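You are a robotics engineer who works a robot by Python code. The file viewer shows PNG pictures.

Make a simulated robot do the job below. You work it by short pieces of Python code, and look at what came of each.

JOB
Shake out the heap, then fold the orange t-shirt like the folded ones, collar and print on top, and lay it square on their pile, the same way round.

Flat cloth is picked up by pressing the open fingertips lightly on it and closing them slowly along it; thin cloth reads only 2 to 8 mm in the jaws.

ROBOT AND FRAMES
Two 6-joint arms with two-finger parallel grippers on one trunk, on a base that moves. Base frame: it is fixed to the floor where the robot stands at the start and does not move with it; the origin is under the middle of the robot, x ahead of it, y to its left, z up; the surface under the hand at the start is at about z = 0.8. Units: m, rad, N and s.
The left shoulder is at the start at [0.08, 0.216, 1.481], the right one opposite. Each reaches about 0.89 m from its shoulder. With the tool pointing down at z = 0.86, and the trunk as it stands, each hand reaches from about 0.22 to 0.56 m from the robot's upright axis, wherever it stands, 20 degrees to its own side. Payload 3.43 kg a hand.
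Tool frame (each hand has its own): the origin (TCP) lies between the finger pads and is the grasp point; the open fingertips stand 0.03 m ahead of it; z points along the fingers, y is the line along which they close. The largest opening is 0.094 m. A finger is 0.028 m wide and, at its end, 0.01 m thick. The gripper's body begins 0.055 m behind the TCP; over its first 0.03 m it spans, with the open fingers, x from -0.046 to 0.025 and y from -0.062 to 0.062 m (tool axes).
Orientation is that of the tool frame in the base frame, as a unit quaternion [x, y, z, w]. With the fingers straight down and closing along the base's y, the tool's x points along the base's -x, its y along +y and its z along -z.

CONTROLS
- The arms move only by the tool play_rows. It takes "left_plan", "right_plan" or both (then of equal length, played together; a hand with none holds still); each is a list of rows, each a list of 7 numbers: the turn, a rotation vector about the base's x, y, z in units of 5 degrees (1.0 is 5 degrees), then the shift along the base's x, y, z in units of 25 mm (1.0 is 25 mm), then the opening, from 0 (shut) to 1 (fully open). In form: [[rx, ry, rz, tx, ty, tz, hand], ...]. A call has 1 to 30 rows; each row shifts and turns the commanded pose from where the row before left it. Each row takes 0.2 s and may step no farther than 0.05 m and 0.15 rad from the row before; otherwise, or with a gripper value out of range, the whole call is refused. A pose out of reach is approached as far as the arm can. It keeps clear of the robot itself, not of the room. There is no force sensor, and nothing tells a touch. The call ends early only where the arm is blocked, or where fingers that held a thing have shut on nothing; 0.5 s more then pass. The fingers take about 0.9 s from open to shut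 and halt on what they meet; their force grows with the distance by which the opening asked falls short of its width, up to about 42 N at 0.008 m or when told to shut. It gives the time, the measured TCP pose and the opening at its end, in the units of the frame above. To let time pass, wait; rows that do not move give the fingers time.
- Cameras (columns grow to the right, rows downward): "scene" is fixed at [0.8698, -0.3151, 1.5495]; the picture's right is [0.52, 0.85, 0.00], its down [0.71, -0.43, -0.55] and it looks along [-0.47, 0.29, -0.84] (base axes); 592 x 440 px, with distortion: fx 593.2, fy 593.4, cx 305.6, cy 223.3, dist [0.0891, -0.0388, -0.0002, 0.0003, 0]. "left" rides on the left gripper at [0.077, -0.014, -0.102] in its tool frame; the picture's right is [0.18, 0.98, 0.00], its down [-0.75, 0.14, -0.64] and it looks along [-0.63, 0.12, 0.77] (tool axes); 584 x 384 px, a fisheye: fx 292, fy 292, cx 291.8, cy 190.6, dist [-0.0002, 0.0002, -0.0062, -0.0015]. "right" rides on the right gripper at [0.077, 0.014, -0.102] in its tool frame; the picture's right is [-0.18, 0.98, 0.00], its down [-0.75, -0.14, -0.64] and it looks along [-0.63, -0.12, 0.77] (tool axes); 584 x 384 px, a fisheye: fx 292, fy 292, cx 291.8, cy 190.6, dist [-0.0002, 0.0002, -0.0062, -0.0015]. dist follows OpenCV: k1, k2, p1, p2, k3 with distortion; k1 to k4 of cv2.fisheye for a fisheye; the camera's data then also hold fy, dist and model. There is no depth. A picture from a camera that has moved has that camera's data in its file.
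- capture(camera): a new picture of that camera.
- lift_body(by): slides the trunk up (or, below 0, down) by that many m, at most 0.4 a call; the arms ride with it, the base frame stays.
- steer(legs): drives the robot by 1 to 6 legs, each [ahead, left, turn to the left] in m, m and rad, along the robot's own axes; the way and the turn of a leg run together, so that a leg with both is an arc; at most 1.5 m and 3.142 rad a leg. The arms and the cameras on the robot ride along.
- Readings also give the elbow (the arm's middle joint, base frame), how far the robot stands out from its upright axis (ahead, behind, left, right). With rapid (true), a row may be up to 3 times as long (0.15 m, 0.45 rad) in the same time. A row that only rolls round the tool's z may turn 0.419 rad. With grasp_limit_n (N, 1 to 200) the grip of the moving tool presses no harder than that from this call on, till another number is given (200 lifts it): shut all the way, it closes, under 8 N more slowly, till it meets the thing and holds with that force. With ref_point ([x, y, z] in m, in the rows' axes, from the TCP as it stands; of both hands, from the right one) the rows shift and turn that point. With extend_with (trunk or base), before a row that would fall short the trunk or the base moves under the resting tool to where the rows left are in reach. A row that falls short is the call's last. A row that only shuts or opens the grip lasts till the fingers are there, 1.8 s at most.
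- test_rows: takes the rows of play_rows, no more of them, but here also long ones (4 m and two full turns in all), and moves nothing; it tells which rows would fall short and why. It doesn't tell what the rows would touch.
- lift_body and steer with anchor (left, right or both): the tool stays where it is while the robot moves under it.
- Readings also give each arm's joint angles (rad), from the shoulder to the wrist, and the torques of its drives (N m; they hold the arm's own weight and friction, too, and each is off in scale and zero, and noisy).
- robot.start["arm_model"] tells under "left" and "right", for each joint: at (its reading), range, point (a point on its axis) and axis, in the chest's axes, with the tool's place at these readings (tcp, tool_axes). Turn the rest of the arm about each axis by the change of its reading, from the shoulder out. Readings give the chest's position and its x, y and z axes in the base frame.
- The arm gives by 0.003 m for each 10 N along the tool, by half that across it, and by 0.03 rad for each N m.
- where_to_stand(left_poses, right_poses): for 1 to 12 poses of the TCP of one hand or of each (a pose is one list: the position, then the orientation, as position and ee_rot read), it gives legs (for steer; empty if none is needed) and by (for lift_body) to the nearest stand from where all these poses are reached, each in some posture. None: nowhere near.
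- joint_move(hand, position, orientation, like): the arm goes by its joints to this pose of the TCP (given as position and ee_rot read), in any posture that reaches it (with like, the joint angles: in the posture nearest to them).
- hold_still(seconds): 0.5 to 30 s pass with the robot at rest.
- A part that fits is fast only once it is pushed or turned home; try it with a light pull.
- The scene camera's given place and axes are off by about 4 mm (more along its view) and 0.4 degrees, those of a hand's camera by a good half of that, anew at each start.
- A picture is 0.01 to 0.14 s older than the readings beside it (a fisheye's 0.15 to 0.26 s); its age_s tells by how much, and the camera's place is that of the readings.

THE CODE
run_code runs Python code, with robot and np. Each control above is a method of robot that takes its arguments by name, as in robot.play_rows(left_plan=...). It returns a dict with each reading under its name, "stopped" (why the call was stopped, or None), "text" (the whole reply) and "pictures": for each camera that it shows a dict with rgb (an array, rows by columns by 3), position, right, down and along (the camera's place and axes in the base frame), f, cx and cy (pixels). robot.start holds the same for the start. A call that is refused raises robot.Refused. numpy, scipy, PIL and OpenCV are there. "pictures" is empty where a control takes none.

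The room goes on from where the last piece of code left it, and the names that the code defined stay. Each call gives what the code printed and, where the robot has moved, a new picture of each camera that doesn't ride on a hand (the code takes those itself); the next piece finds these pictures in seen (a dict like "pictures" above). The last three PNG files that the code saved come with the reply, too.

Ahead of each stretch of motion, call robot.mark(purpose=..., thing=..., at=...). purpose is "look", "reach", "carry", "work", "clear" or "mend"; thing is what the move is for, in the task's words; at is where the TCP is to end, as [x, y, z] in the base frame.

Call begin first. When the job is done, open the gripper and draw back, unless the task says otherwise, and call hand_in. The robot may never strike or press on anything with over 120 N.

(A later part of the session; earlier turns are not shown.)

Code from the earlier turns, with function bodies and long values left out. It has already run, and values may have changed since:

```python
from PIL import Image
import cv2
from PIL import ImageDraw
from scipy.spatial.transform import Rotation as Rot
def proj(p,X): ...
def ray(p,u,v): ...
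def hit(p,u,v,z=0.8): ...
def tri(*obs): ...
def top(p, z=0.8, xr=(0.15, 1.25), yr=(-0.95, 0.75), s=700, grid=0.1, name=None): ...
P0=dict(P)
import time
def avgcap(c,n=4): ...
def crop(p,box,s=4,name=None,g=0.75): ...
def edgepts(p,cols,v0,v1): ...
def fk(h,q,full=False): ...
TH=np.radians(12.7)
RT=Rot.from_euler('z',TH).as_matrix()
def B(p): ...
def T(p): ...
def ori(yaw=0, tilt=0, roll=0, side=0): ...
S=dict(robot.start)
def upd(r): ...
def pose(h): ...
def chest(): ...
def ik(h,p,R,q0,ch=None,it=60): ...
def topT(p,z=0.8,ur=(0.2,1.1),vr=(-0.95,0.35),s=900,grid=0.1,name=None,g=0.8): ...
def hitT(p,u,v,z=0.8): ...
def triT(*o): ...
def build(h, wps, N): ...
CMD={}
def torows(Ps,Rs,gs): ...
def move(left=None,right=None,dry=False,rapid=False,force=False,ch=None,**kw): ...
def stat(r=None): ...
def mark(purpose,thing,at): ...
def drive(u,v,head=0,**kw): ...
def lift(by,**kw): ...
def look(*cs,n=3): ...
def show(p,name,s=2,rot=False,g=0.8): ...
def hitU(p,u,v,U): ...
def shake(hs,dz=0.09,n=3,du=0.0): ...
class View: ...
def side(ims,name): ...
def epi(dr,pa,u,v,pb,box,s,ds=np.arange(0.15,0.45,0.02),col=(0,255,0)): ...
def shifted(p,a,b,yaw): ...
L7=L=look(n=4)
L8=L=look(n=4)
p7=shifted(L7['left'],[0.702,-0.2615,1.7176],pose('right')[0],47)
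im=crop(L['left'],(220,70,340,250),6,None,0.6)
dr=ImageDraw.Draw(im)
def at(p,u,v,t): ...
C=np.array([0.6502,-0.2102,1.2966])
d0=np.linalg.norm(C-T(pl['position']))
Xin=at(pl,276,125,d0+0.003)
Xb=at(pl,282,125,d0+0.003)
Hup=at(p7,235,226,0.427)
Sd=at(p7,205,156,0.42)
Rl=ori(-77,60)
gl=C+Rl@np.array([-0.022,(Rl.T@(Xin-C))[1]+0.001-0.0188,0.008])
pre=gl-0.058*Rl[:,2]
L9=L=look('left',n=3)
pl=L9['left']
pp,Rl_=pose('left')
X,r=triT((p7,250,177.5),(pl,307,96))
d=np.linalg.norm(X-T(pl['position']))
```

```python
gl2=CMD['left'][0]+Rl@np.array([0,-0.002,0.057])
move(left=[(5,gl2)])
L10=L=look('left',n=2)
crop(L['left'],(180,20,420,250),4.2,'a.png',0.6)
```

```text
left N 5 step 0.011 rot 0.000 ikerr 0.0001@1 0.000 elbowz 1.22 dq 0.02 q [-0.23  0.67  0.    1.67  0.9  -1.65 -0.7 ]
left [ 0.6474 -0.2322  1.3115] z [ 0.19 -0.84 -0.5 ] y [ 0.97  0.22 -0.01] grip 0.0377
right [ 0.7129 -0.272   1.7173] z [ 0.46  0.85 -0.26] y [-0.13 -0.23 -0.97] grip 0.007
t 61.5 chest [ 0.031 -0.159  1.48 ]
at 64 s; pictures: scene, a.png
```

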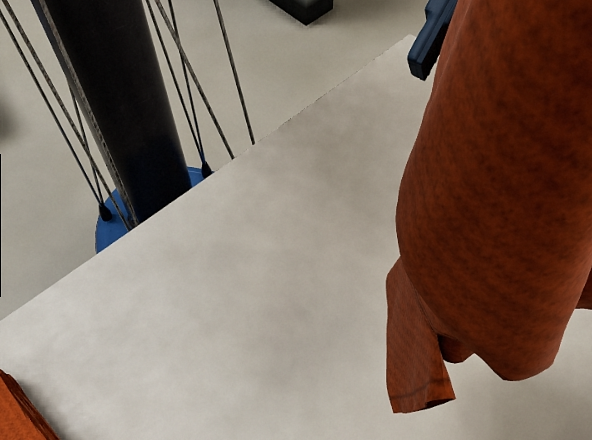

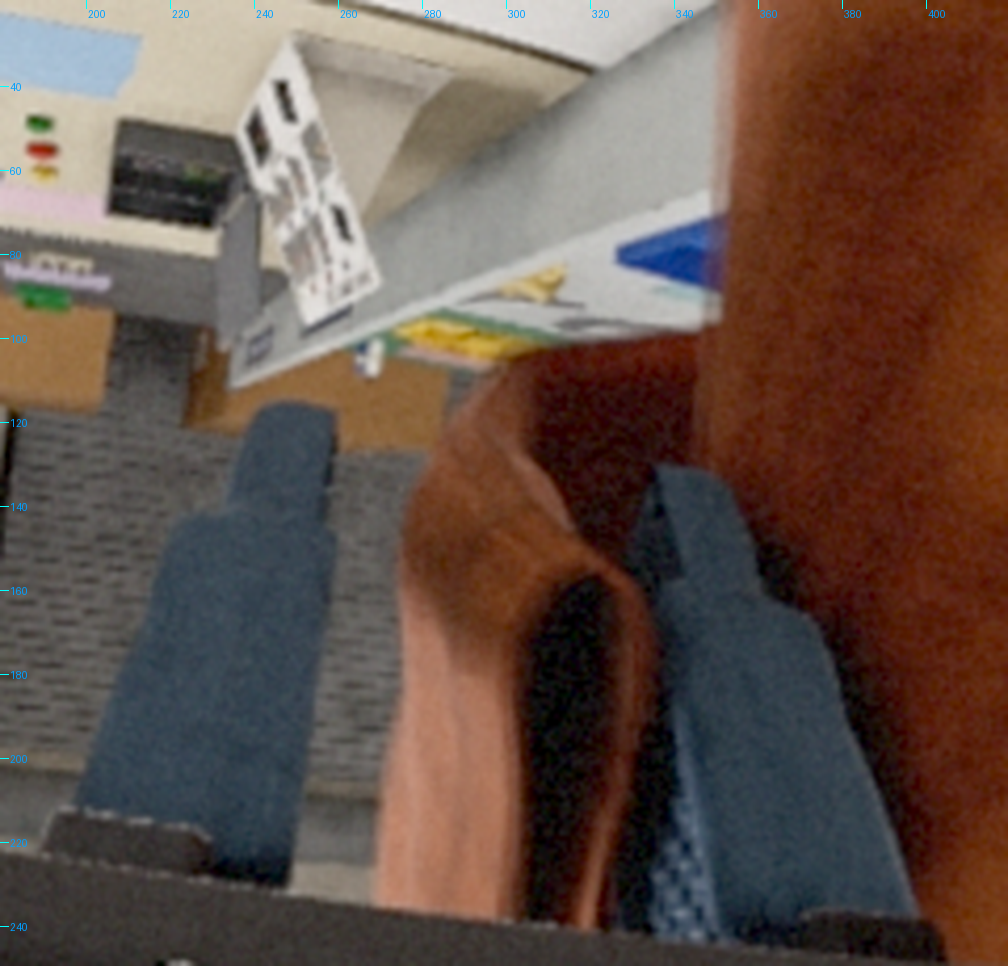

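```python
move(left=[(1,None,None,0.0)])
mark('work','shake out the orange t-shirt',[0.69,0.07,1.64])
A=dict(left=[(5,[0.64,-0.10,1.36],ori(-58,62,-18)),(17,[0.69,0.07,1.64],ori(0,68,-90))],
       right=[(5,[0.71,-0.29,1.70]),(17,[0.69,-0.35,1.64],ori(0,68,90))])
if S['left_grip_width']>0.002:
    move(**A)
    time.sleep(2)
    L11=L=look(n=1)
    show(L['left'],'b.png',g=0.65);show(L['right'],'c.png',g=0.65)
```

```text
left N 1 step 0.000 rot 0.000 ikerr 0.0000@1 0.000 elbowz 1.22 dq 0.01 q [-0.23  0.67  0.    1.67  0.9  -1.65 -0.7 ]
left [ 0.6473 -0.2316  1.3112] z [ 0.19 -0.84 -0.5 ] y [ 0.97  0.22 -0.01] grip 0.007
right [ 0.7129 -0.2715  1.7173] z [ 0.46  0.85 -0.26] y [-0.13 -0.23 -0.97] grip 0.007
t 64.7 chest [ 0.031 -0.158  1.48 ]
left N 17 step 0.034 rot 0.099 ikerr 0.0052@14 0.018 elbowz 1.20 dq 0.10 q [ 0.03  1.24  0.    1.91  0.03 -1.96 -1.57]
right N 17 step 0.008 rot 0.064 ikerr 0.0000@1 0.000 elbowz 1.40 dq 0.08 q [-0.06  1.24  0.    1.91 -0.06 -1.96 -1.57]
min TCP gap 0.384
Traceback (most recent call last):
  File "code30", line 7, in <module>
    move(**A)
    ~~~~^^^^^
  File "code6", line 40, in move
    if not ok and not force: raise Exception('plan not ok')
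                             ^^^^^^^^^^^^^^^^^^^^^^^^^^^^^^
Exception: plan not ok
at 65 s; pictures: scene
```

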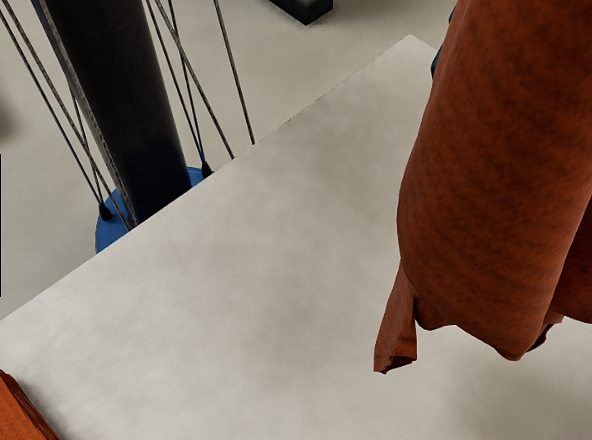

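```python
mark('work','shake out the orange t-shirt',[0.72,0.065,1.62])
A=dict(left=[(5,[0.66,-0.10,1.36],ori(-58,63,-18)),(17,[0.72,0.065,1.62],ori(0,68,-90))],
       right=[(5,[0.715,-0.29,1.70]),(17,[0.72,-0.35,1.62],ori(0,68,90))])
move(**A)
time.sleep(2)
L11=L=look(n=1)
show(L['left'],'b.png',g=0.65);show(L['right'],'c.png',g=0.65)
```

```text
left N 17 step 0.031 rot 0.100 ikerr 0.0000@1 0.000 elbowz 1.21 dq 0.08 q [ 0.02  1.2   0.    1.84  0.02 -1.86 -1.57]
right N 17 step 0.010 rot 0.064 ikerr 0.0000@1 0.000 elbowz 1.38 dq 0.08 q [-0.06  1.2   0.    1.84 -0.05 -1.86 -1.56]
min TCP gap 0.380
left [0.7218 0.0618 1.6195] z [ 0.93  0.   -0.37] y [0.37 0.   0.93] grip 0.007
right [ 0.7228 -0.352   1.6174] z [ 0.92  0.   -0.38] y [-0.38  0.   -0.92] grip 0.007
t 70.0 chest [ 0.031 -0.158  1.48 ]
at 74 s; pictures: scene, b.png, c.png
```

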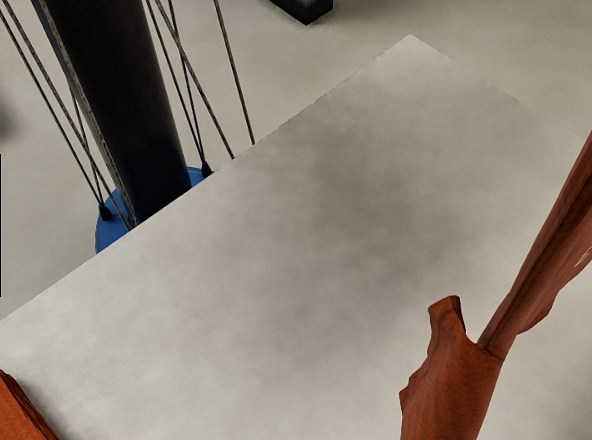

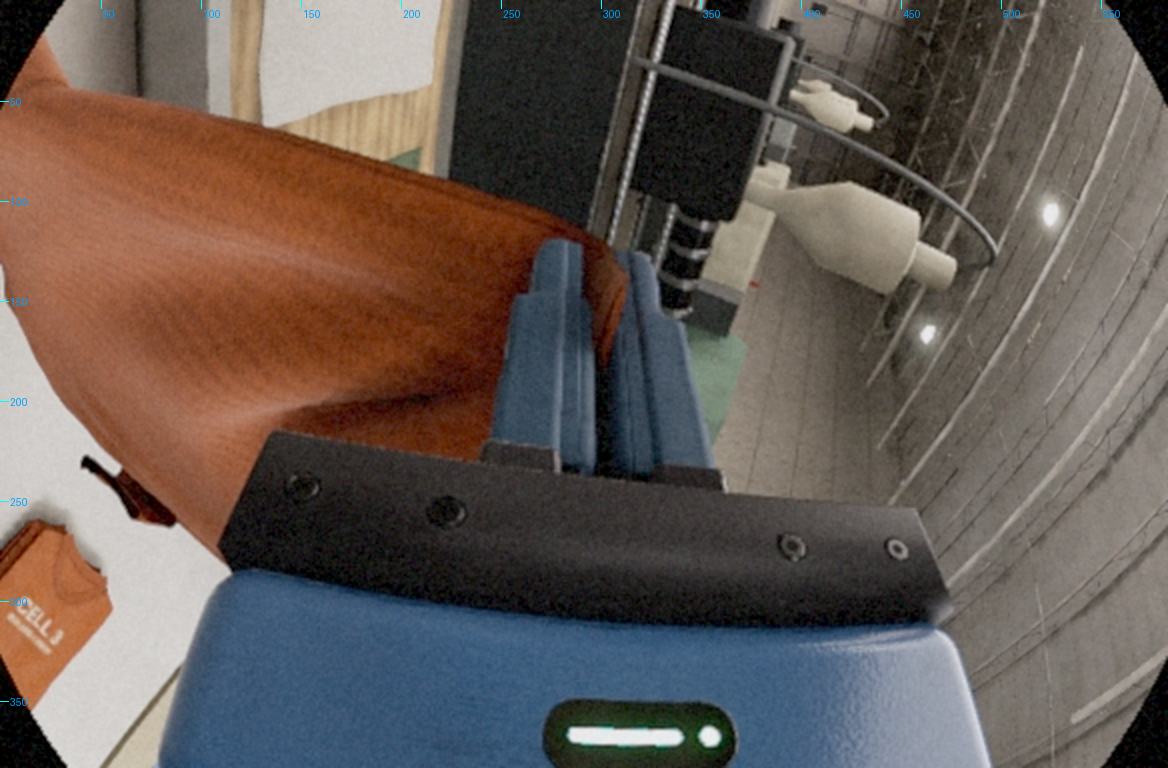

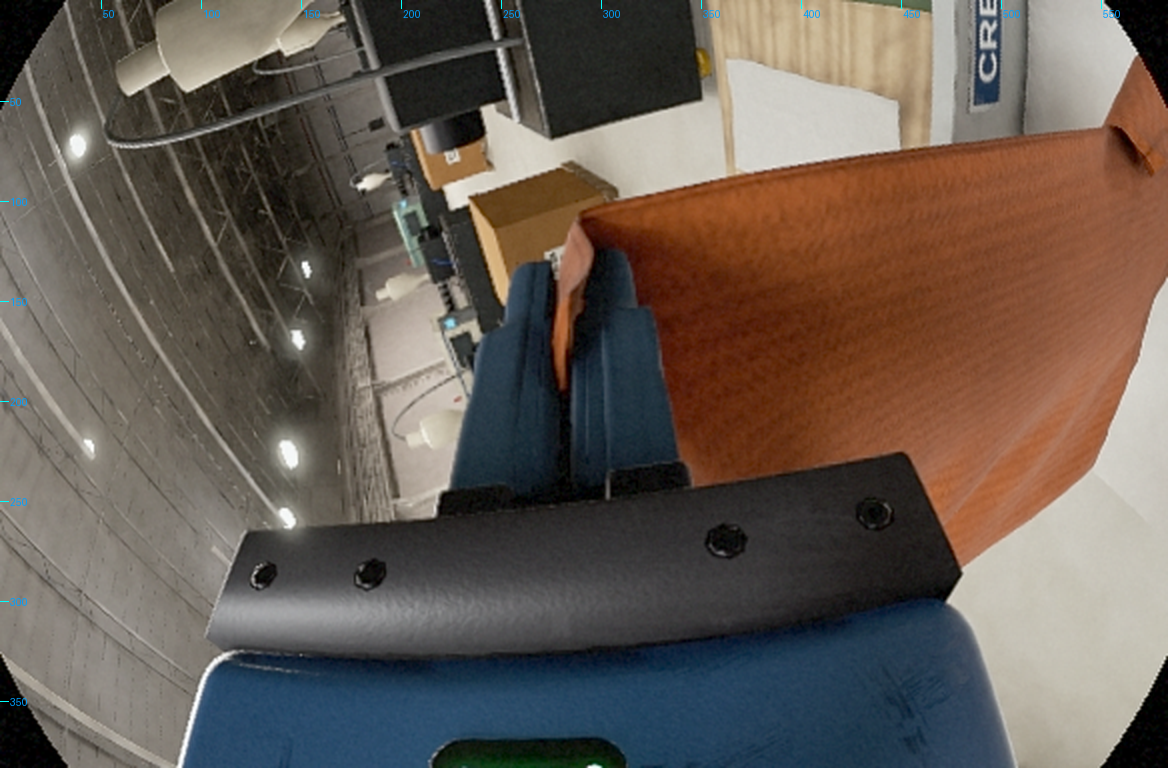

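```python
L11=L=look(n=3)
crop(L['scene'],(60,120,260,290),5,'a.png',0.5)
for z in (0.1,0.15,0.2,0.25,0.3):
    print(z,[ (hitT(L['scene'],*px,z)[:2]-[0.031,-0.158]).round(3) for px in [(95,245),(99,215),(115,190),(213,170)]])
print(S['stands out'])
# shirt plane views
def planeU(p,U,vr=(-0.6,0.3),zr=(0.8,1.7),s=700):
    vs=np.arange(vr[1],vr[0],-1/s);zs=np.arange(zr[1],zr[0],-1/s)
    X=np.stack(np.broadcast_arrays(U,vs[None,:],zs[:,None]),-1)@RT.T;u,v=proj(p,X)
    return Image.fromarray(cv2.remap((255*(p['rgb']/255.)**.7).astype('u1'),u.astype('f4'),v.astype('f4'),cv2.INTER_CUBIC))
side([planeU(L['left'],0.755),planeU(L['right'],0.755)],'b.png')
crop(L['scene'],(380,120,592,440),3,'c.png',0.55)
print('armpit',triT((L['scene'],500,355),(L['right'],552,64)))
print('sleeve',triT((L['scene'],447,297),(L['left'],43,230)))
```

```text
0.1 [array([-0.297, -0.157]), array([-0.377, -0.092]), array([-0.421, -0.007]), array([-0.278,  0.253])]
0.15 [array([-0.261, -0.164]), array([-0.338, -0.1  ]), array([-0.381, -0.018]), array([-0.242,  0.232])]
0.2 [array([-0.225, -0.17 ]), array([-0.299, -0.109]), array([-0.34, -0.03]), array([-0.207,  0.212])]
0.25 [array([-0.189, -0.176]), array([-0.26 , -0.118]), array([-0.3  , -0.042]), array([-0.172,  0.192])]
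0.3 [array([-0.153, -0.183]), array([-0.222, -0.126]), array([-0.26 , -0.053]), array([-0.136,  0.171])]
[0.72, 0.38, 0.35, 0.36]
armpit (array([ 0.7667, -0.3389,  1.2356]), array([0.0001, 0.0001]))
sleeve (array([ 0.7163, -0.2832,  1.1474]), array([0.0065, 0.0065]))
at 74 s; pictures: a.png, b.png, c.png
```

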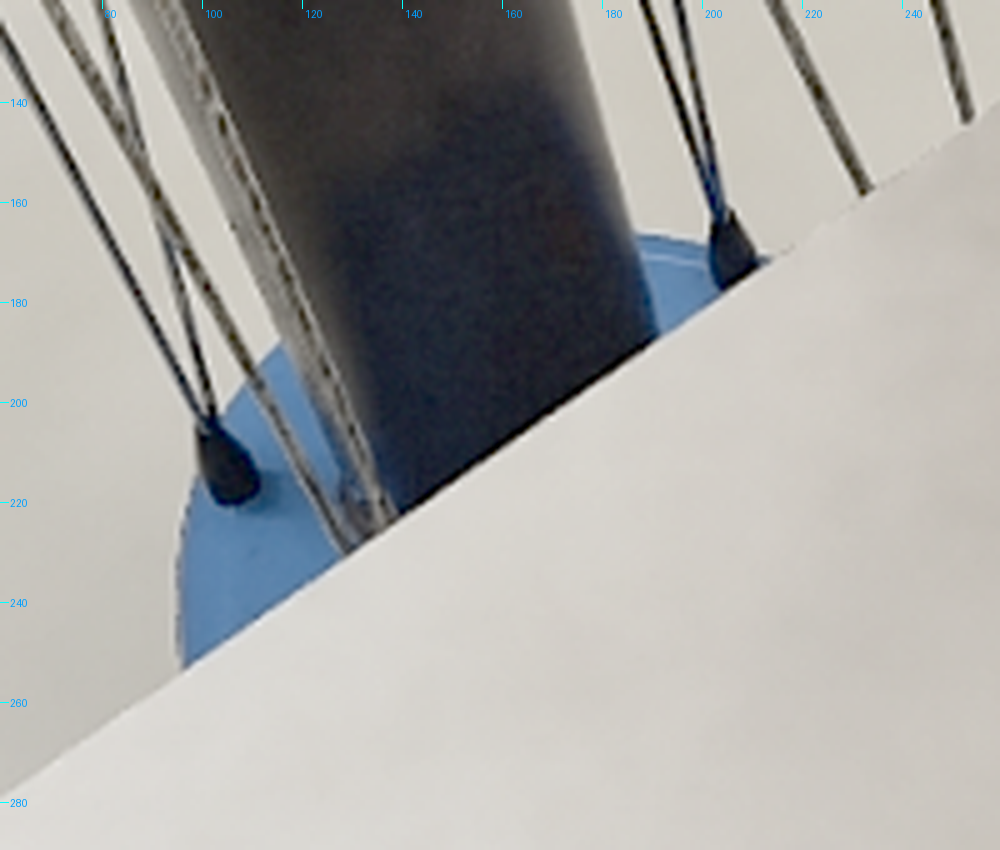

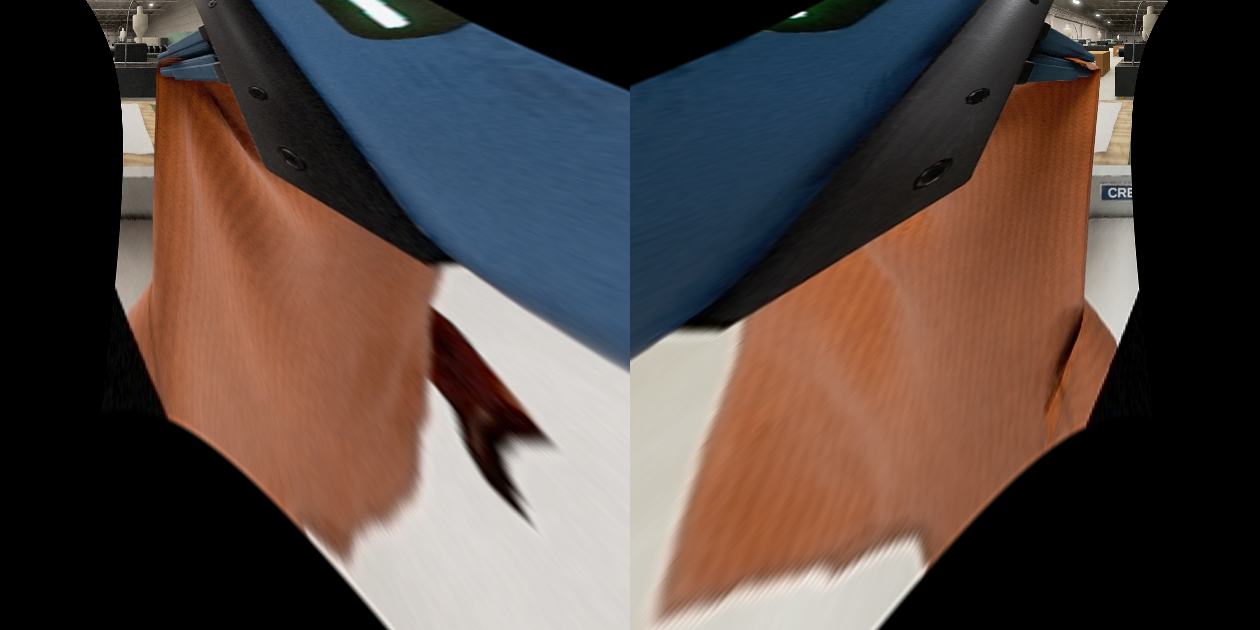

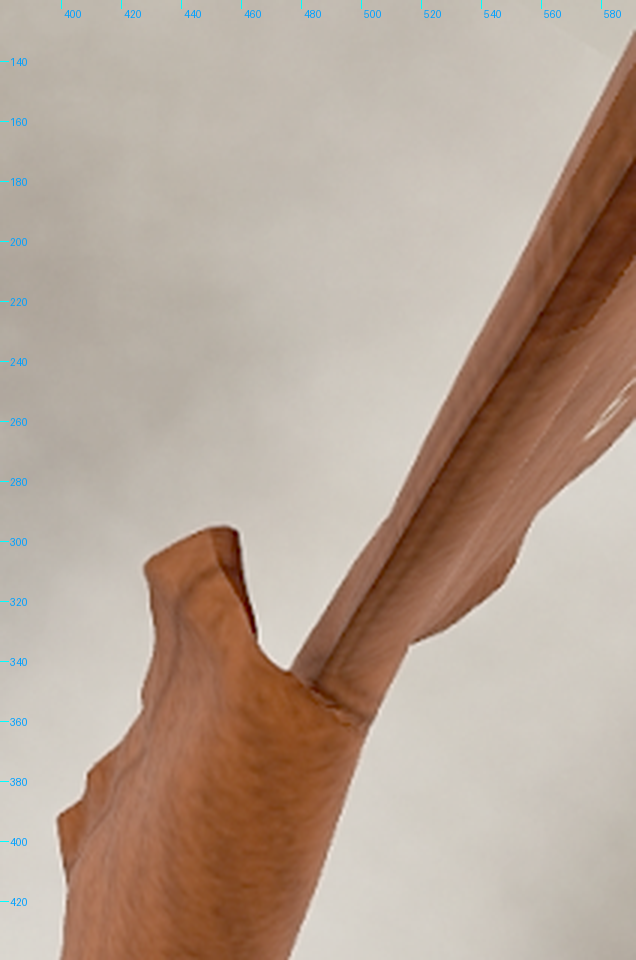

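```python
print('box',hitT(L['scene'],306,24,0),hitT(L['scene'],333,8,0),hitT(L['scene'],272,0,0))
def hemR(h,psi,tau,kap=0):
    R=ori(psi,tau,90 if h=='right' else -90)
    return R@Rot.from_euler('y',-kap,degrees=True).as_matrix()   # kap>0: fingers point toward the other hand
print(hemR('right',-90,0,30)[:,2],hemR('left',-90,0,-40)[:,2])
def hem(c,psi,w=0.43):
    d=np.array([-np.sin(np.radians(psi)),np.cos(np.radians(psi)),0]); c=np.array(c,float); return c+d*w/2,c-d*w/2
def sim(A,start,ch):
    # check a plan from a future stand
    out={}
    N=int(max(x[0] for w in A.values() for x in w))
    for h,w in A.items():
        old=CMD.get(h); oS=S[h+'_position']
        CMD[h]=start[h]; S[h+'_position']=B(start[h][0])
        Ps,Rs,gs=build(h,w,N); S[h+'_position']=oS
        if old is None: CMD.pop(h)
        else: CMD[h]=old
        q=S[h+'_joint angles'];rows=[];arm=[]
        for i in range(N+1):
            q,e,er,pts=ik(h,Ps[i],Rs[i],q,ch,200); rows.append((i,q.round(2),round(e,3),round(er,2))); arm.append(np.array([pts[1],pts[3],pts[5],Ps[i]]))
        out[h]=np.array(arm)
        for r in rows[::3]: print(h,*r)
        print('maxerr',max(r[2] for r in rows),max(r[3] for r in rows))
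    if len(out)==2: print('arm gap',np.round([armgap(a,b) for a,b in zip(out['left'],out['right'])],2))
def armgap(a,b):
    f=lambda x: np.concatenate([np.linspace(x[i],x[i+1],12) for i in range(3)])
    return np.linalg.norm(f(a)[:,None]-f(b)[None],axis=2).min()
off=np.array([0.0-0.031,0.45+0.158,0])
start={h:(pose(h)[0]+off,pose(h)[1]) for h in('left','right')}
K=[(7,[0.68,0.56,1.48],-30,(62,62),(0,15)),(14,[0.63,0.55,1.26],-62,(35,35),(-20,35)),(22,[0.60,0.47,1.07],-90,(-15,-20),(-42,15))]
def hemplan(K):
    A={'left':[],'right':[]}
    for n,c,psi,tau,kap in K:
        a,b=hem(c,psi)
        A['left'].append((n,a,hemR('left',max(psi,-72),tau[0],kap[0])));A['right'].append((n,b,hemR('right',psi,tau[1],kap[1])))
    return A
sim(hemplan(K),start,(np.array([0,0.45,1.48]),np.eye(3)))
```

```text
box [-0.6301  0.8674  0.    ] [-0.6239  1.0134  0.    ] [-0.8325  0.8699  0.    ]
[ 0.5        0.        -0.8660254] [ 6.42787610e-01  2.85455042e-16 -7.66044443e-01]
left 0 [ 0.01  1.2   0.    1.84  0.01 -1.85 -1.57] 0.0 0.0
left 3 [ 0.2   1.16  0.    1.64  0.38 -1.68 -1.72] 0.0 0.0
left 6 [ 0.29  1.13  0.    1.39  0.64 -1.56 -1.97] 0.0 0.0
left 9 [ 0.26  1.1   0.    1.22  0.64 -1.54 -2.24] 0.0 0.0
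left 12 [ 0.16  1.03  0.    1.1   0.49 -1.48 -2.46] 0.0 0.0
left 15 [ 0.02  0.97  0.    1.    0.25 -1.38 -2.59] 0.0 0.0
left 18 [-0.16  0.94  0.    0.83 -0.14 -1.2  -2.56] 0.0 0.0
left 21 [-0.36  1.06  0.    0.37 -0.59 -1.   -2.32] 0.018 0.03
maxerr 0.039 0.06
right 0 [-0.05  1.2   0.    1.83 -0.05 -1.85 -1.56] 0.0 0.0
right 3 [-0.25  1.06  0.    2.03 -0.34 -1.94 -1.49] 0.0 0.0
right 6 [-0.45  0.89  0.    2.17 -0.63 -1.96 -1.4 ] 0.0 0.0
right 9 [-0.63  0.69  0.    2.28 -0.8  -2.   -1.14] 0.0 0.0
right 12 [-0.8   0.42  0.    2.35 -0.84 -2.01 -0.71] 0.0 0.0
right 15 [-0.85  0.23  0.    2.34 -0.69 -2.01 -0.22] 0.001 0.0
right 18 [-0.78  0.11  0.    2.3  -0.35 -1.99  0.26] 0.0 0.0
right 21 [-0.65 -0.02  0.    2.24  0.02 -1.81  0.61] 0.0 0.0
maxerr 0.003 0.01
arm gap [0.41 0.42 0.42 0.41 0.39 0.38 0.36 0.34 0.32 0.3  0.28 0.26 0.23 0.22
 0.2  0.19 0.19 0.18 0.17 0.16 0.17 0.16 0.15]
at 74 s; pictures: none, as the robot has not moved
```

```python
def future(u,v,head,z=1.48):
    c,Rc=chest(); Rn=Rot.from_euler('z',head,degrees=True).as_matrix(); D=Rn@Rc.T; cn=np.array([u,v,z])
    return {h:(cn+D@(pose(h)[0]-c),D@pose(h)[1]) for h in('left','right')},(cn,Rn)
start,chf=future(0.0,0.52,-15); print(start['left'][0],start['right'][0])
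K=[(7,[0.68,0.53,1.50],-38,(62,62),(0,15)),(14,[0.63,0.52,1.27],-66,(35,35),(-22,35)),(22,[0.60,0.44,1.07],-90,(-5,-25),(-42,12))]
sim(hemplan(K),start,chf)
```

```text
[0.72424077 0.55323977 1.61937602] [0.61766041 0.15333231 1.61736237]
left 0 [ 0.01  1.2   0.    1.84  0.01 -1.85 -1.57] 0.0 0.0
left 3 [ 0.3   1.16  0.    1.69  0.43 -1.74 -1.7 ] 0.0 0.0
left 6 [ 0.44  1.13  0.    1.5   0.68 -1.65 -1.93] 0.0 0.0
left 9 [ 0.41  1.05  0.    1.43  0.64 -1.66 -2.15] 0.0 0.0
left 12 [ 0.29  0.92  0.    1.39  0.45 -1.61 -2.35] 0.0 0.0
left 15 [ 0.15  0.83  0.    1.3   0.2  -1.49 -2.47] 0.0 0.0
left 18 [-0.03  0.79  0.    1.13 -0.14 -1.31 -2.45] 0.0 0.0
left 21 [-0.21  0.92  0.    0.64 -0.53 -1.09 -2.22] 0.0 0.0
maxerr 0.01 0.02
right 0 [-0.05  1.2   0.    1.83 -0.05 -1.85 -1.56] 0.0 0.0
right 3 [-0.33  1.1   0.    1.99 -0.37 -1.94 -1.49] 0.0 0.0
right 6 [-0.57  0.95  0.    2.09 -0.63 -1.95 -1.39] 0.0 0.0
right 9 [-0.71  0.76  0.    2.21 -0.74 -2.   -1.15] 0.0 0.0
right 12 [-0.83  0.47  0.    2.33 -0.73 -2.   -0.77] 0.0 0.0
right 15 [-0.83  0.26  0.    2.35 -0.55 -1.99 -0.35] 0.0 0.0
right 18 [-0.7   0.14  0.    2.31 -0.15 -1.99  0.07] 0.0 0.0
right 21 [-0.52  0.02  0.    2.18  0.26 -1.85  0.34] 0.0 0.0
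maxerr 0.001 0.0
arm gap [0.41 0.42 0.41 0.4  0.38 0.36 0.35 0.33 0.31 0.3  0.28 0.27 0.25 0.24
 0.23 0.23 0.22 0.21 0.2  0.19 0.19 0.19 0.23]
at 74 s; pictures: none, as the robot has not moved
```

```python
mark('carry','orange t-shirt, to lay it flat face down',[0.59,0.43,0.89])
drive(0.0,0.52,-15)
K=[(7,[0.68,0.53,1.50],-38,(62,62),(0,15)),(14,[0.63,0.52,1.27],-66,(35,35),(-22,35)),(22,[0.59,0.44,1.09],-90,(0,-25),(-42,12))]
move(**hemplan(K))
L12=L=look(n=1)
show(L['left'],'b.png',g=0.65);show(L['right'],'c.png',g=0.65)
```

```text
STOPPED stopped in leg 1: the robot was blocked (the scanner: something stands in the base's way); the commanded pose is now the measured one
left [0.7086 0.2642 1.6191] z [ 0.92 -0.1  -0.37] y [ 0.37 -0.04  0.93] grip 0.007
right [ 0.6641 -0.1475  1.6176] z [ 0.92 -0.1  -0.38] y [-0.38  0.04 -0.92] grip 0.007
t 80.5 chest [-0.002  0.121  1.48 ]
[-0.0281, 0.1177, 0.111]
left N 22 step 0.100 rot 0.087 ikerr 0.0664@7 0.151 elbowz 1.22 dq 0.56 q [ 0.23  0.69  0.    1.05 -0.15 -1.02 -2.92]
right N 22 step 0.104 rot 0.149 ikerr 0.0002@5 0.000 elbowz 1.19 dq 0.29 q [-1.13  0.57  0.    1.37  0.04 -1.45  1.07]
min TCP gap 0.414
Traceback (most recent call last):
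  File "code35", line 5, in <module>
    move(**hemplan(K))
    ~~~~^^^^^^^^^^^^^^
  File "code6", line 40, in move
    if not ok and not force: raise Exception('plan not ok')
                             ^^^^^^^^^^^^^^^^^^^^^^^^^^^^^^
Exception: plan not ok
at 81 s; pictures: scene
```

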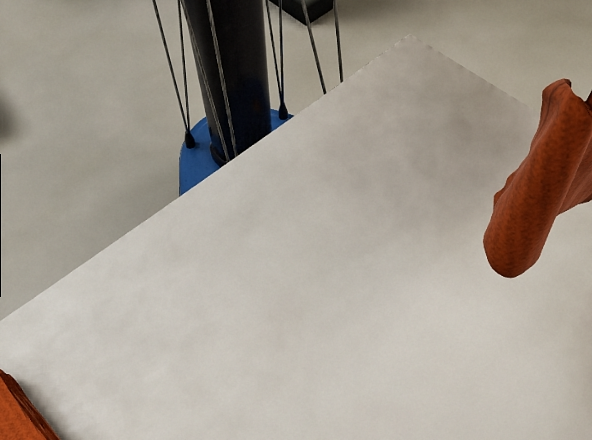

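```python
L12=L=look(n=2)
def inrobot(p,x,y,hd):
    Rz=Rot.from_euler('z',-hd).as_matrix();q=dict(p);q['position']=Rz@(p['position']-[x,y,0])
    for k in('right','down','along'): q[k]=Rz@p[k]
    return q
a=inrobot(L11['scene'],0.064,-0.1496,0.222);b=inrobot(L['scene'],*S['robot x, y, heading']);c=inrobot(P0['scene'],0,-0.002,0)
print(tri((a,106,217),(b,190,145)),tri((a,206,175),(b,283,116),(c,260,137)))
crop(L['scene'],(150,0,360,220),5,'a.png',0.5)
for z in (0.15,0.2,0.25,0.3):
    print(z,[hit(b,*px,z)[:2].round(3) for px in [(179,195),(180,160),(188,130),(205,118),(292,115)]],[hit(c,*px,z)[:2].round(3) for px in [(141,222),(148,185)]])
show(L['left'],'b.png',g=0.65);show(L['right'],'c.png',g=0.65)
print(S['stands out'])
```

```text
(array([-0.23182846, -0.10892123,  0.26368327]), array([0.001, 0.001])) (array([-0.1521111 ,  0.15884384,  0.27990045]), array([0.0032, 0.0026, 0.0057]))
0.15 [array([-0.185, -0.198]), array([-0.296, -0.127]), array([-0.384, -0.044]), array([-0.395,  0.025]), array([-0.237,  0.252])] [array([-0.16 , -0.227]), array([-0.27 , -0.159])]
0.2 [array([-0.149, -0.209]), array([-0.255, -0.142]), array([-0.34 , -0.062]), array([-0.351,  0.005]), array([-0.198,  0.224])] [array([-0.123, -0.23 ]), array([-0.23 , -0.164])]
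0.25 [array([-0.112, -0.221]), array([-0.214, -0.156]), array([-0.297, -0.079]), array([-0.306, -0.015]), array([-0.16 ,  0.196])] [array([-0.086, -0.233]), array([-0.189, -0.17 ])]
0.3 [array([-0.075, -0.233]), array([-0.174, -0.17 ]), array([-0.253, -0.096]), array([-0.262, -0.034]), array([-0.121,  0.168])] [array([-0.049, -0.236]), array([-0.148, -0.175])]
[0.72, 0.37, 0.36, 0.36]
at 81 s; pictures: a.png, b.png, c.png
```

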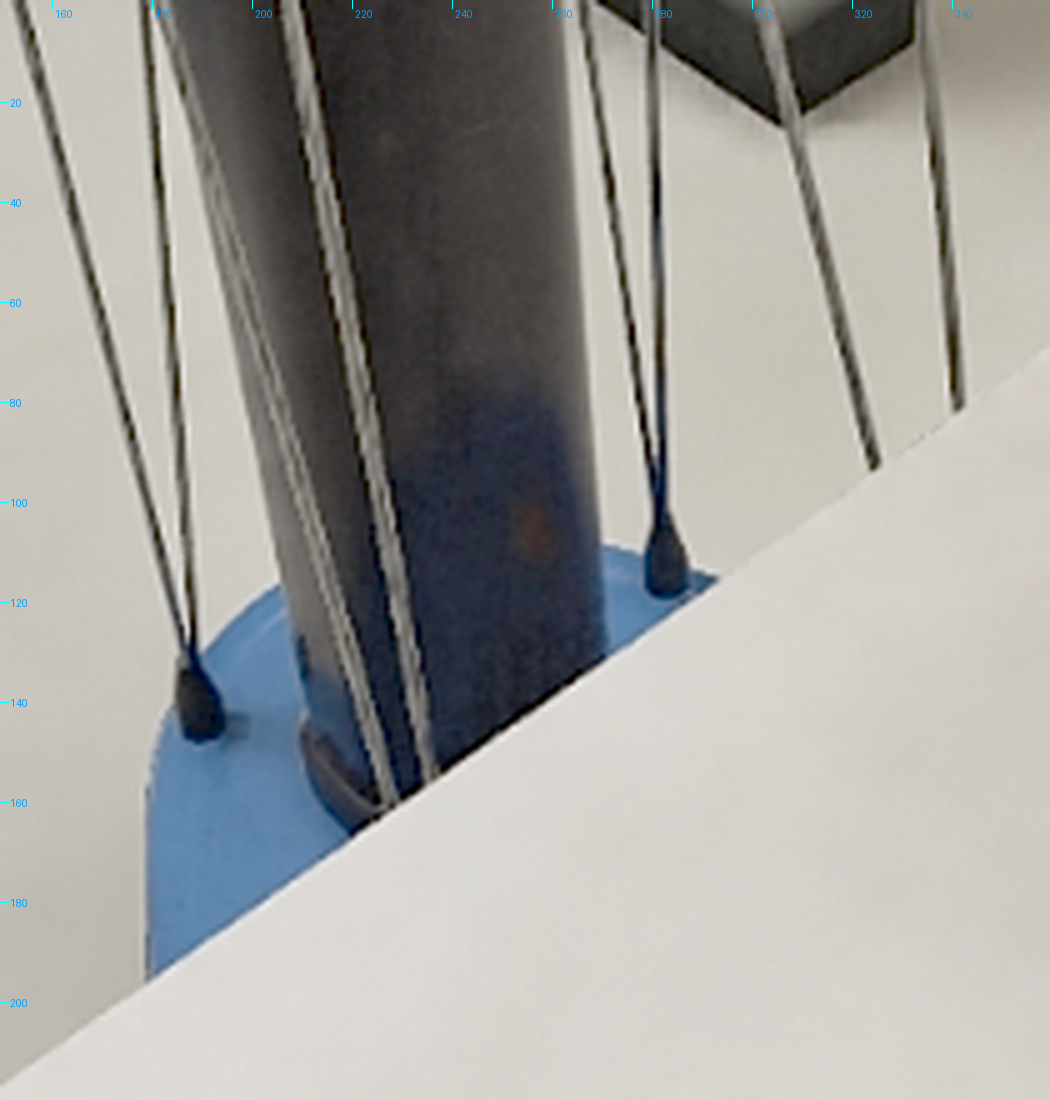

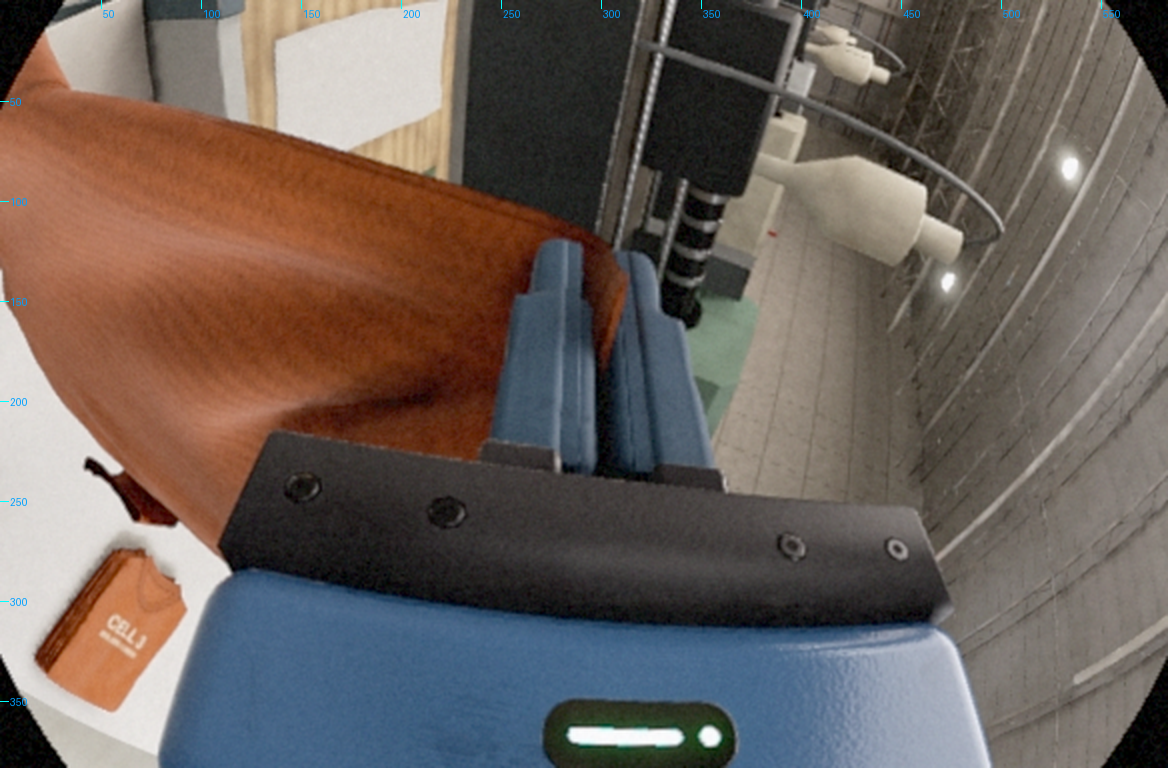

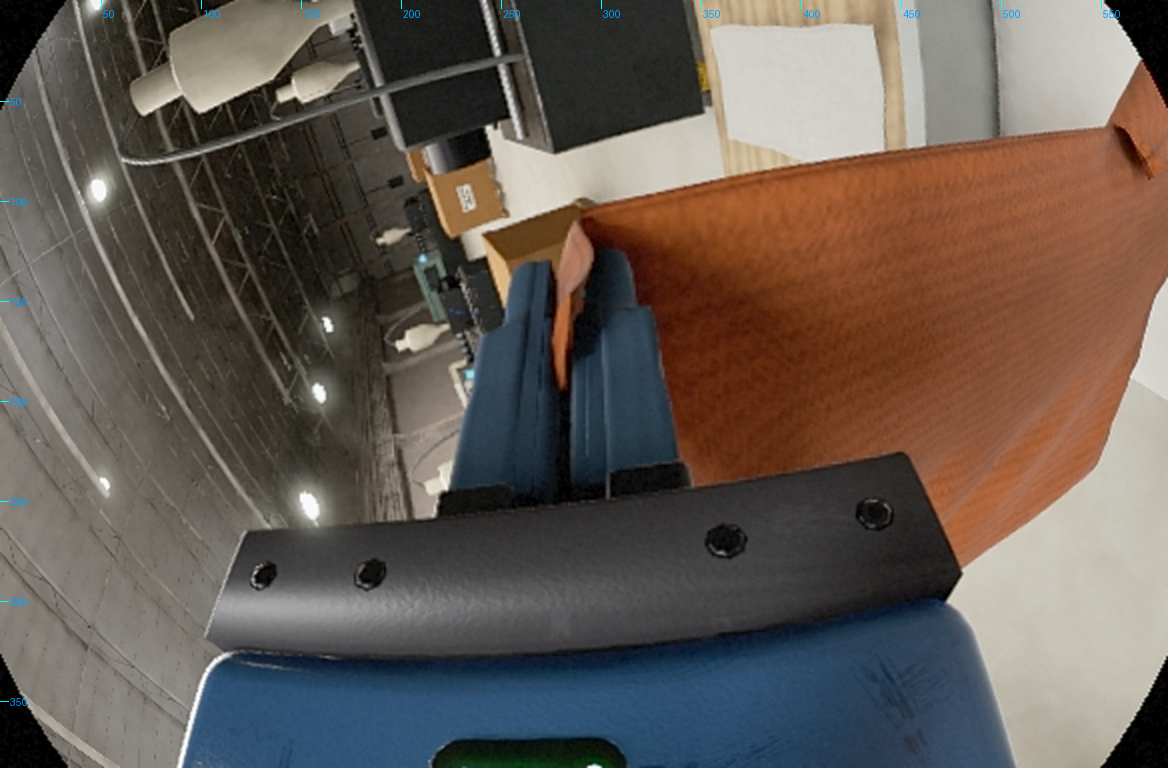

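```python
start,chf=future(-0.10,0.52,-20); print(start['left'][0],start['right'][0])
K=[(8,[0.62,0.50,1.52],-42,(62,62),(0,15)),(14,[0.60,0.51,1.36],-66,(40,40),(-25,35)),(22,[0.58,0.44,1.19],-90,(0,-22),(-52,22))]
sim(hemplan(K),start,chf)
topT(L8['right'],0.0,(-0.6,1.2),(-0.3,1.5),500,0.2,'a.png')
topT(L7['right'],0.0,(-0.6,1.2),(-0.3,1.5),500,0.2,'b.png')
```

```text
[0.62448892 0.490206   1.6190268 ] [0.48342676 0.10087506 1.61751392]
left 0 [ 0.01  1.2   0.    1.84  0.01 -1.85 -1.57] 0.0 0.0
left 3 [ 0.31  1.2   0.    1.65  0.42 -1.73 -1.7 ] 0.0 0.0
left 6 [ 0.46  1.22  0.    1.37  0.65 -1.61 -1.93] 0.0 0.0
left 9 [ 0.48  1.23  0.    1.17  0.69 -1.57 -2.16] 0.0 0.0
left 12 [ 0.38  1.16  0.    1.11  0.49 -1.51 -2.35] 0.0 0.0
left 15 [ 0.26  1.06  0.    1.1   0.23 -1.42 -2.45] 0.0 0.0
left 18 [ 0.1   0.99  0.    1.03 -0.13 -1.26 -2.45] 0.0 0.0
left 21 [-0.07  1.05  0.    0.66 -0.56 -1.05 -2.26] 0.0 0.0
maxerr 0.002 0.0
right 0 [-0.05  1.2   0.    1.83 -0.05 -1.85 -1.56] 0.0 0.0
right 3 [-0.32  1.14  0.    1.92 -0.35 -1.91 -1.49] 0.0 0.0
right 6 [-0.55  1.05  0.    1.94 -0.58 -1.9  -1.38] 0.0 0.0
right 9 [-0.69  0.95  0.    1.94 -0.69 -1.89 -1.18] 0.0 0.0
right 12 [-0.8   0.76  0.    2.06 -0.7  -1.95 -0.89] 0.0 0.0
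right 15 [-0.81  0.6   0.    2.13 -0.57 -2.01 -0.53] 0.001 0.0
right 18 [-0.73  0.47  0.    2.13 -0.23 -2.01 -0.06] 0.013 0.04
right 21 [-0.6   0.39  0.    2.1   0.16 -2.    0.34] 0.0 0.0
maxerr 0.013 0.04
arm gap [0.41 0.42 0.42 0.41 0.39 0.37 0.36 0.34 0.32 0.31 0.29 0.27 0.25 0.24
 0.23 0.22 0.21 0.2  0.18 0.16 0.15 0.15 0.17]
at 81 s; pictures: a.png, b.png
```

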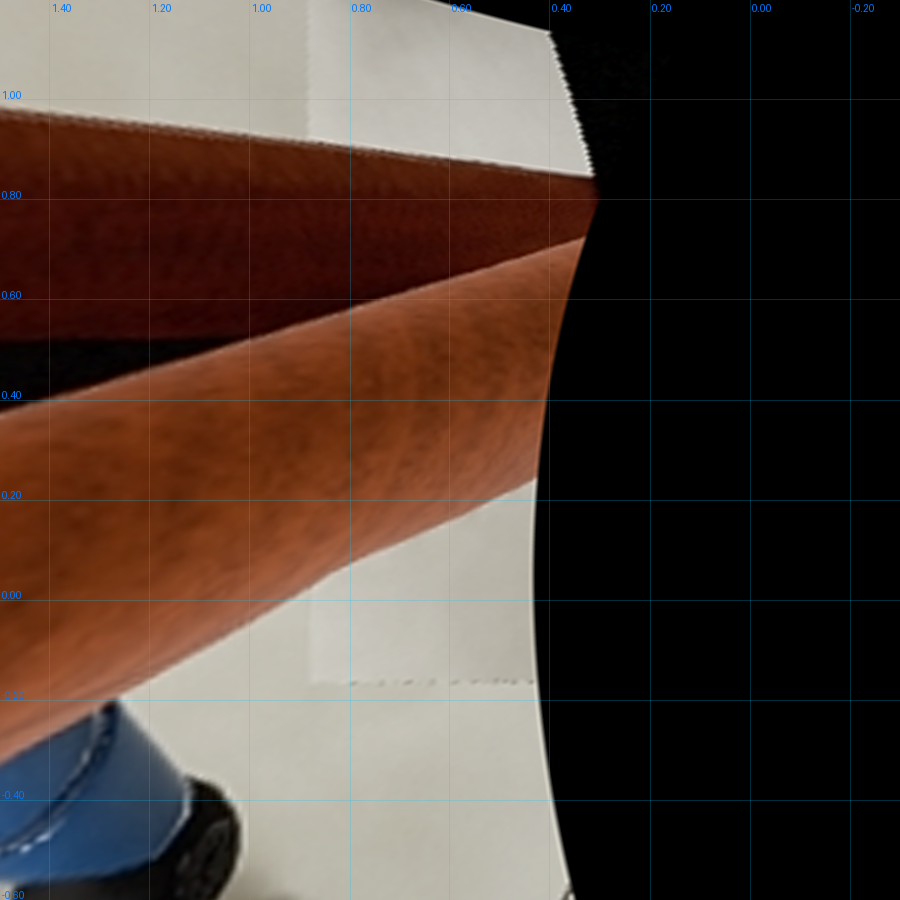

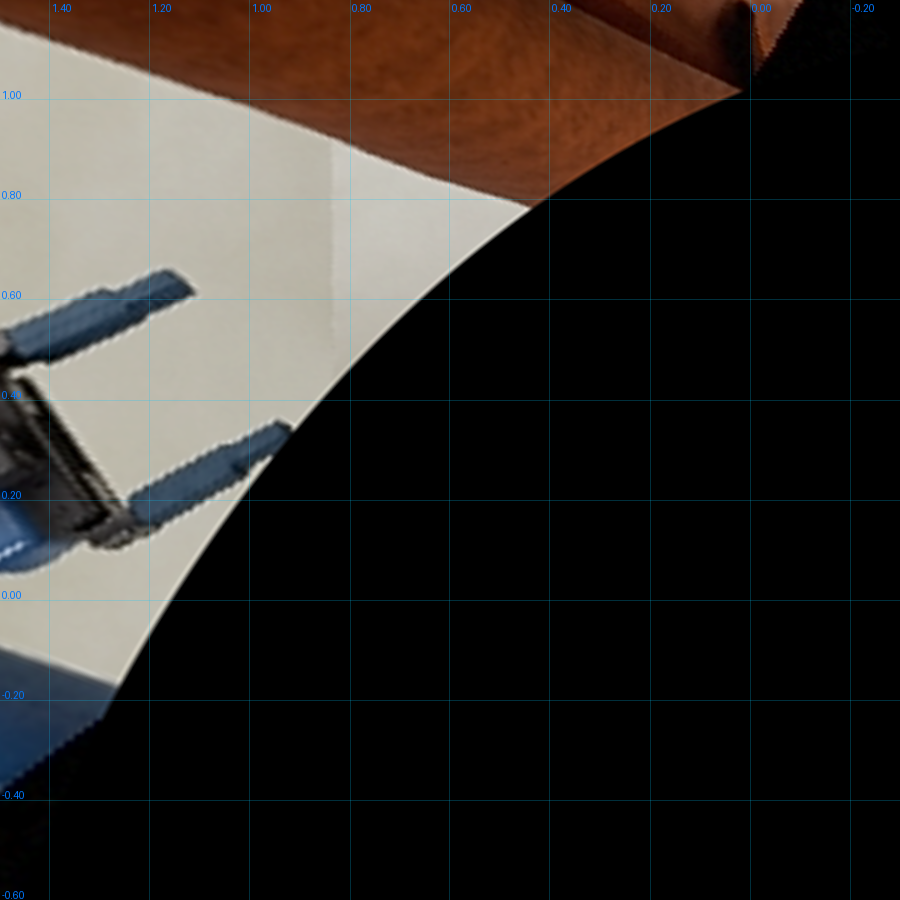

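```python
def drives(pts,**kw):
    x,y,hd=S['robot x, y, heading'];legs=[]
    for u,v,head in pts:
        t=B([u,v,0])[:2]; d=t-[x,y]; dth=TH+np.radians(head)-hd
        a=-(hd+dth/2); l=np.array([[np.cos(a),-np.sin(a)],[np.sin(a),np.cos(a)]])@d/np.sinc(dth/2/np.pi)
        legs.append([float(l[0]),float(l[1]),float(dth)]); x,y=t; hd+=dth
    r=upd(robot.steer(legs=legs,**kw)); CMD.clear(); stat(r); print(S['robot x, y, heading']); return r
mark('carry','orange t-shirt, to lay it flat face down',[0.57,0.44,0.89])
r=drives([(-0.10,0.13,-8),(-0.10,0.55,-20)])
K=[(8,[0.62,0.51,1.52],-42,(62,62),(0,15)),(14,[0.60,0.51,1.36],-66,(42,40),(-25,40)),(22,[0.57,0.43,1.19],-90,(5,-22),(-52,28))]
if not r['stopped']:
    move(**hemplan(K))
    L12=L=look(n=1)
    show(L['left'],'b.png',g=0.65);show(L['right'],'c.png',g=0.65)
```

```text
left [0.6238 0.5253 1.6197] z [ 0.88 -0.31 -0.37] y [ 0.35 -0.12  0.93] grip 0.007
right [0.4863 0.1348 1.6174] z [ 0.87 -0.31 -0.38] y [-0.36  0.13 -0.93] grip 0.007
t 84.6 chest [-0.101  0.549  1.48 ]
[-0.2163, 0.5183, -0.119]
left N 22 step 0.041 rot 0.097 ikerr 0.0089@22 0.019 elbowz 1.32 dq 0.54 q [-0.18  1.32  0.    0.03 -0.85 -0.79 -1.83]
right N 22 step 0.036 rot 0.148 ikerr 0.0012@18 0.004 elbowz 1.14 dq 0.15 q [-0.46  0.25  0.    2.19  0.29 -1.88  0.38]
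min TCP gap 0.414
Traceback (most recent call last):
  File "code38", line 13, in <module>
    move(**hemplan(K))
    ~~~~^^^^^^^^^^^^^^
  File "code6", line 40, in move
    if not ok and not force: raise Exception('plan not ok')
                             ^^^^^^^^^^^^^^^^^^^^^^^^^^^^^^
Exception: plan not ok
at 85 s; pictures: scene
```

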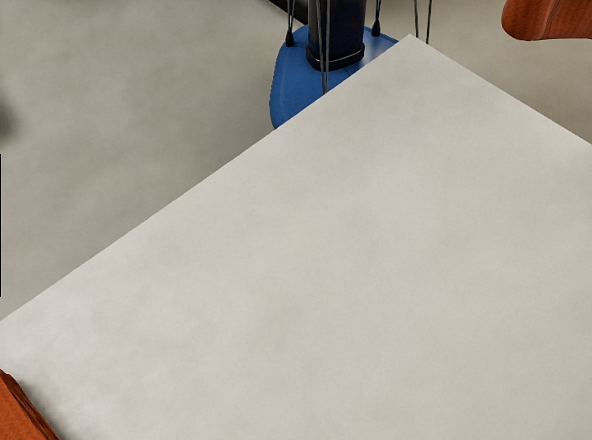

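```python
K=[(8,[0.62,0.51,1.52],-42,(62,62),(0,15)),(14,[0.60,0.51,1.36],-66,(42,40),(-25,40)),(22,[0.565,0.445,1.205],-90,(5,-22),(-55,30))]
move(**hemplan(K))
L12=L=look(n=1)
show(L['left'],'b.png',g=0.65);show(L['right'],'c.png',g=0.65)
```

```text
left N 22 step 0.041 rot 0.101 ikerr 0.0001@21 0.000 elbowz 1.31 dq 0.20 q [-0.17  1.08  0.    0.55 -0.76 -0.98 -2.04]
right N 22 step 0.036 rot 0.147 ikerr 0.0009@18 0.003 elbowz 1.14 dq 0.15 q [-0.51  0.26  0.    2.23  0.25 -1.88  0.42]
min TCP gap 0.414
left [0.781  0.4466 1.2045] z [ 0.79  0.21 -0.57] y [ 0.31 -0.95  0.09] grip 0.007
right [0.3509 0.4465 1.2052] z [ 0.5   0.33 -0.8 ] y [-0.    0.93  0.38] grip 0.007
t 94.3 chest [-0.1   0.55  1.48]
at 97 s; pictures: scene, b.png, c.png
```

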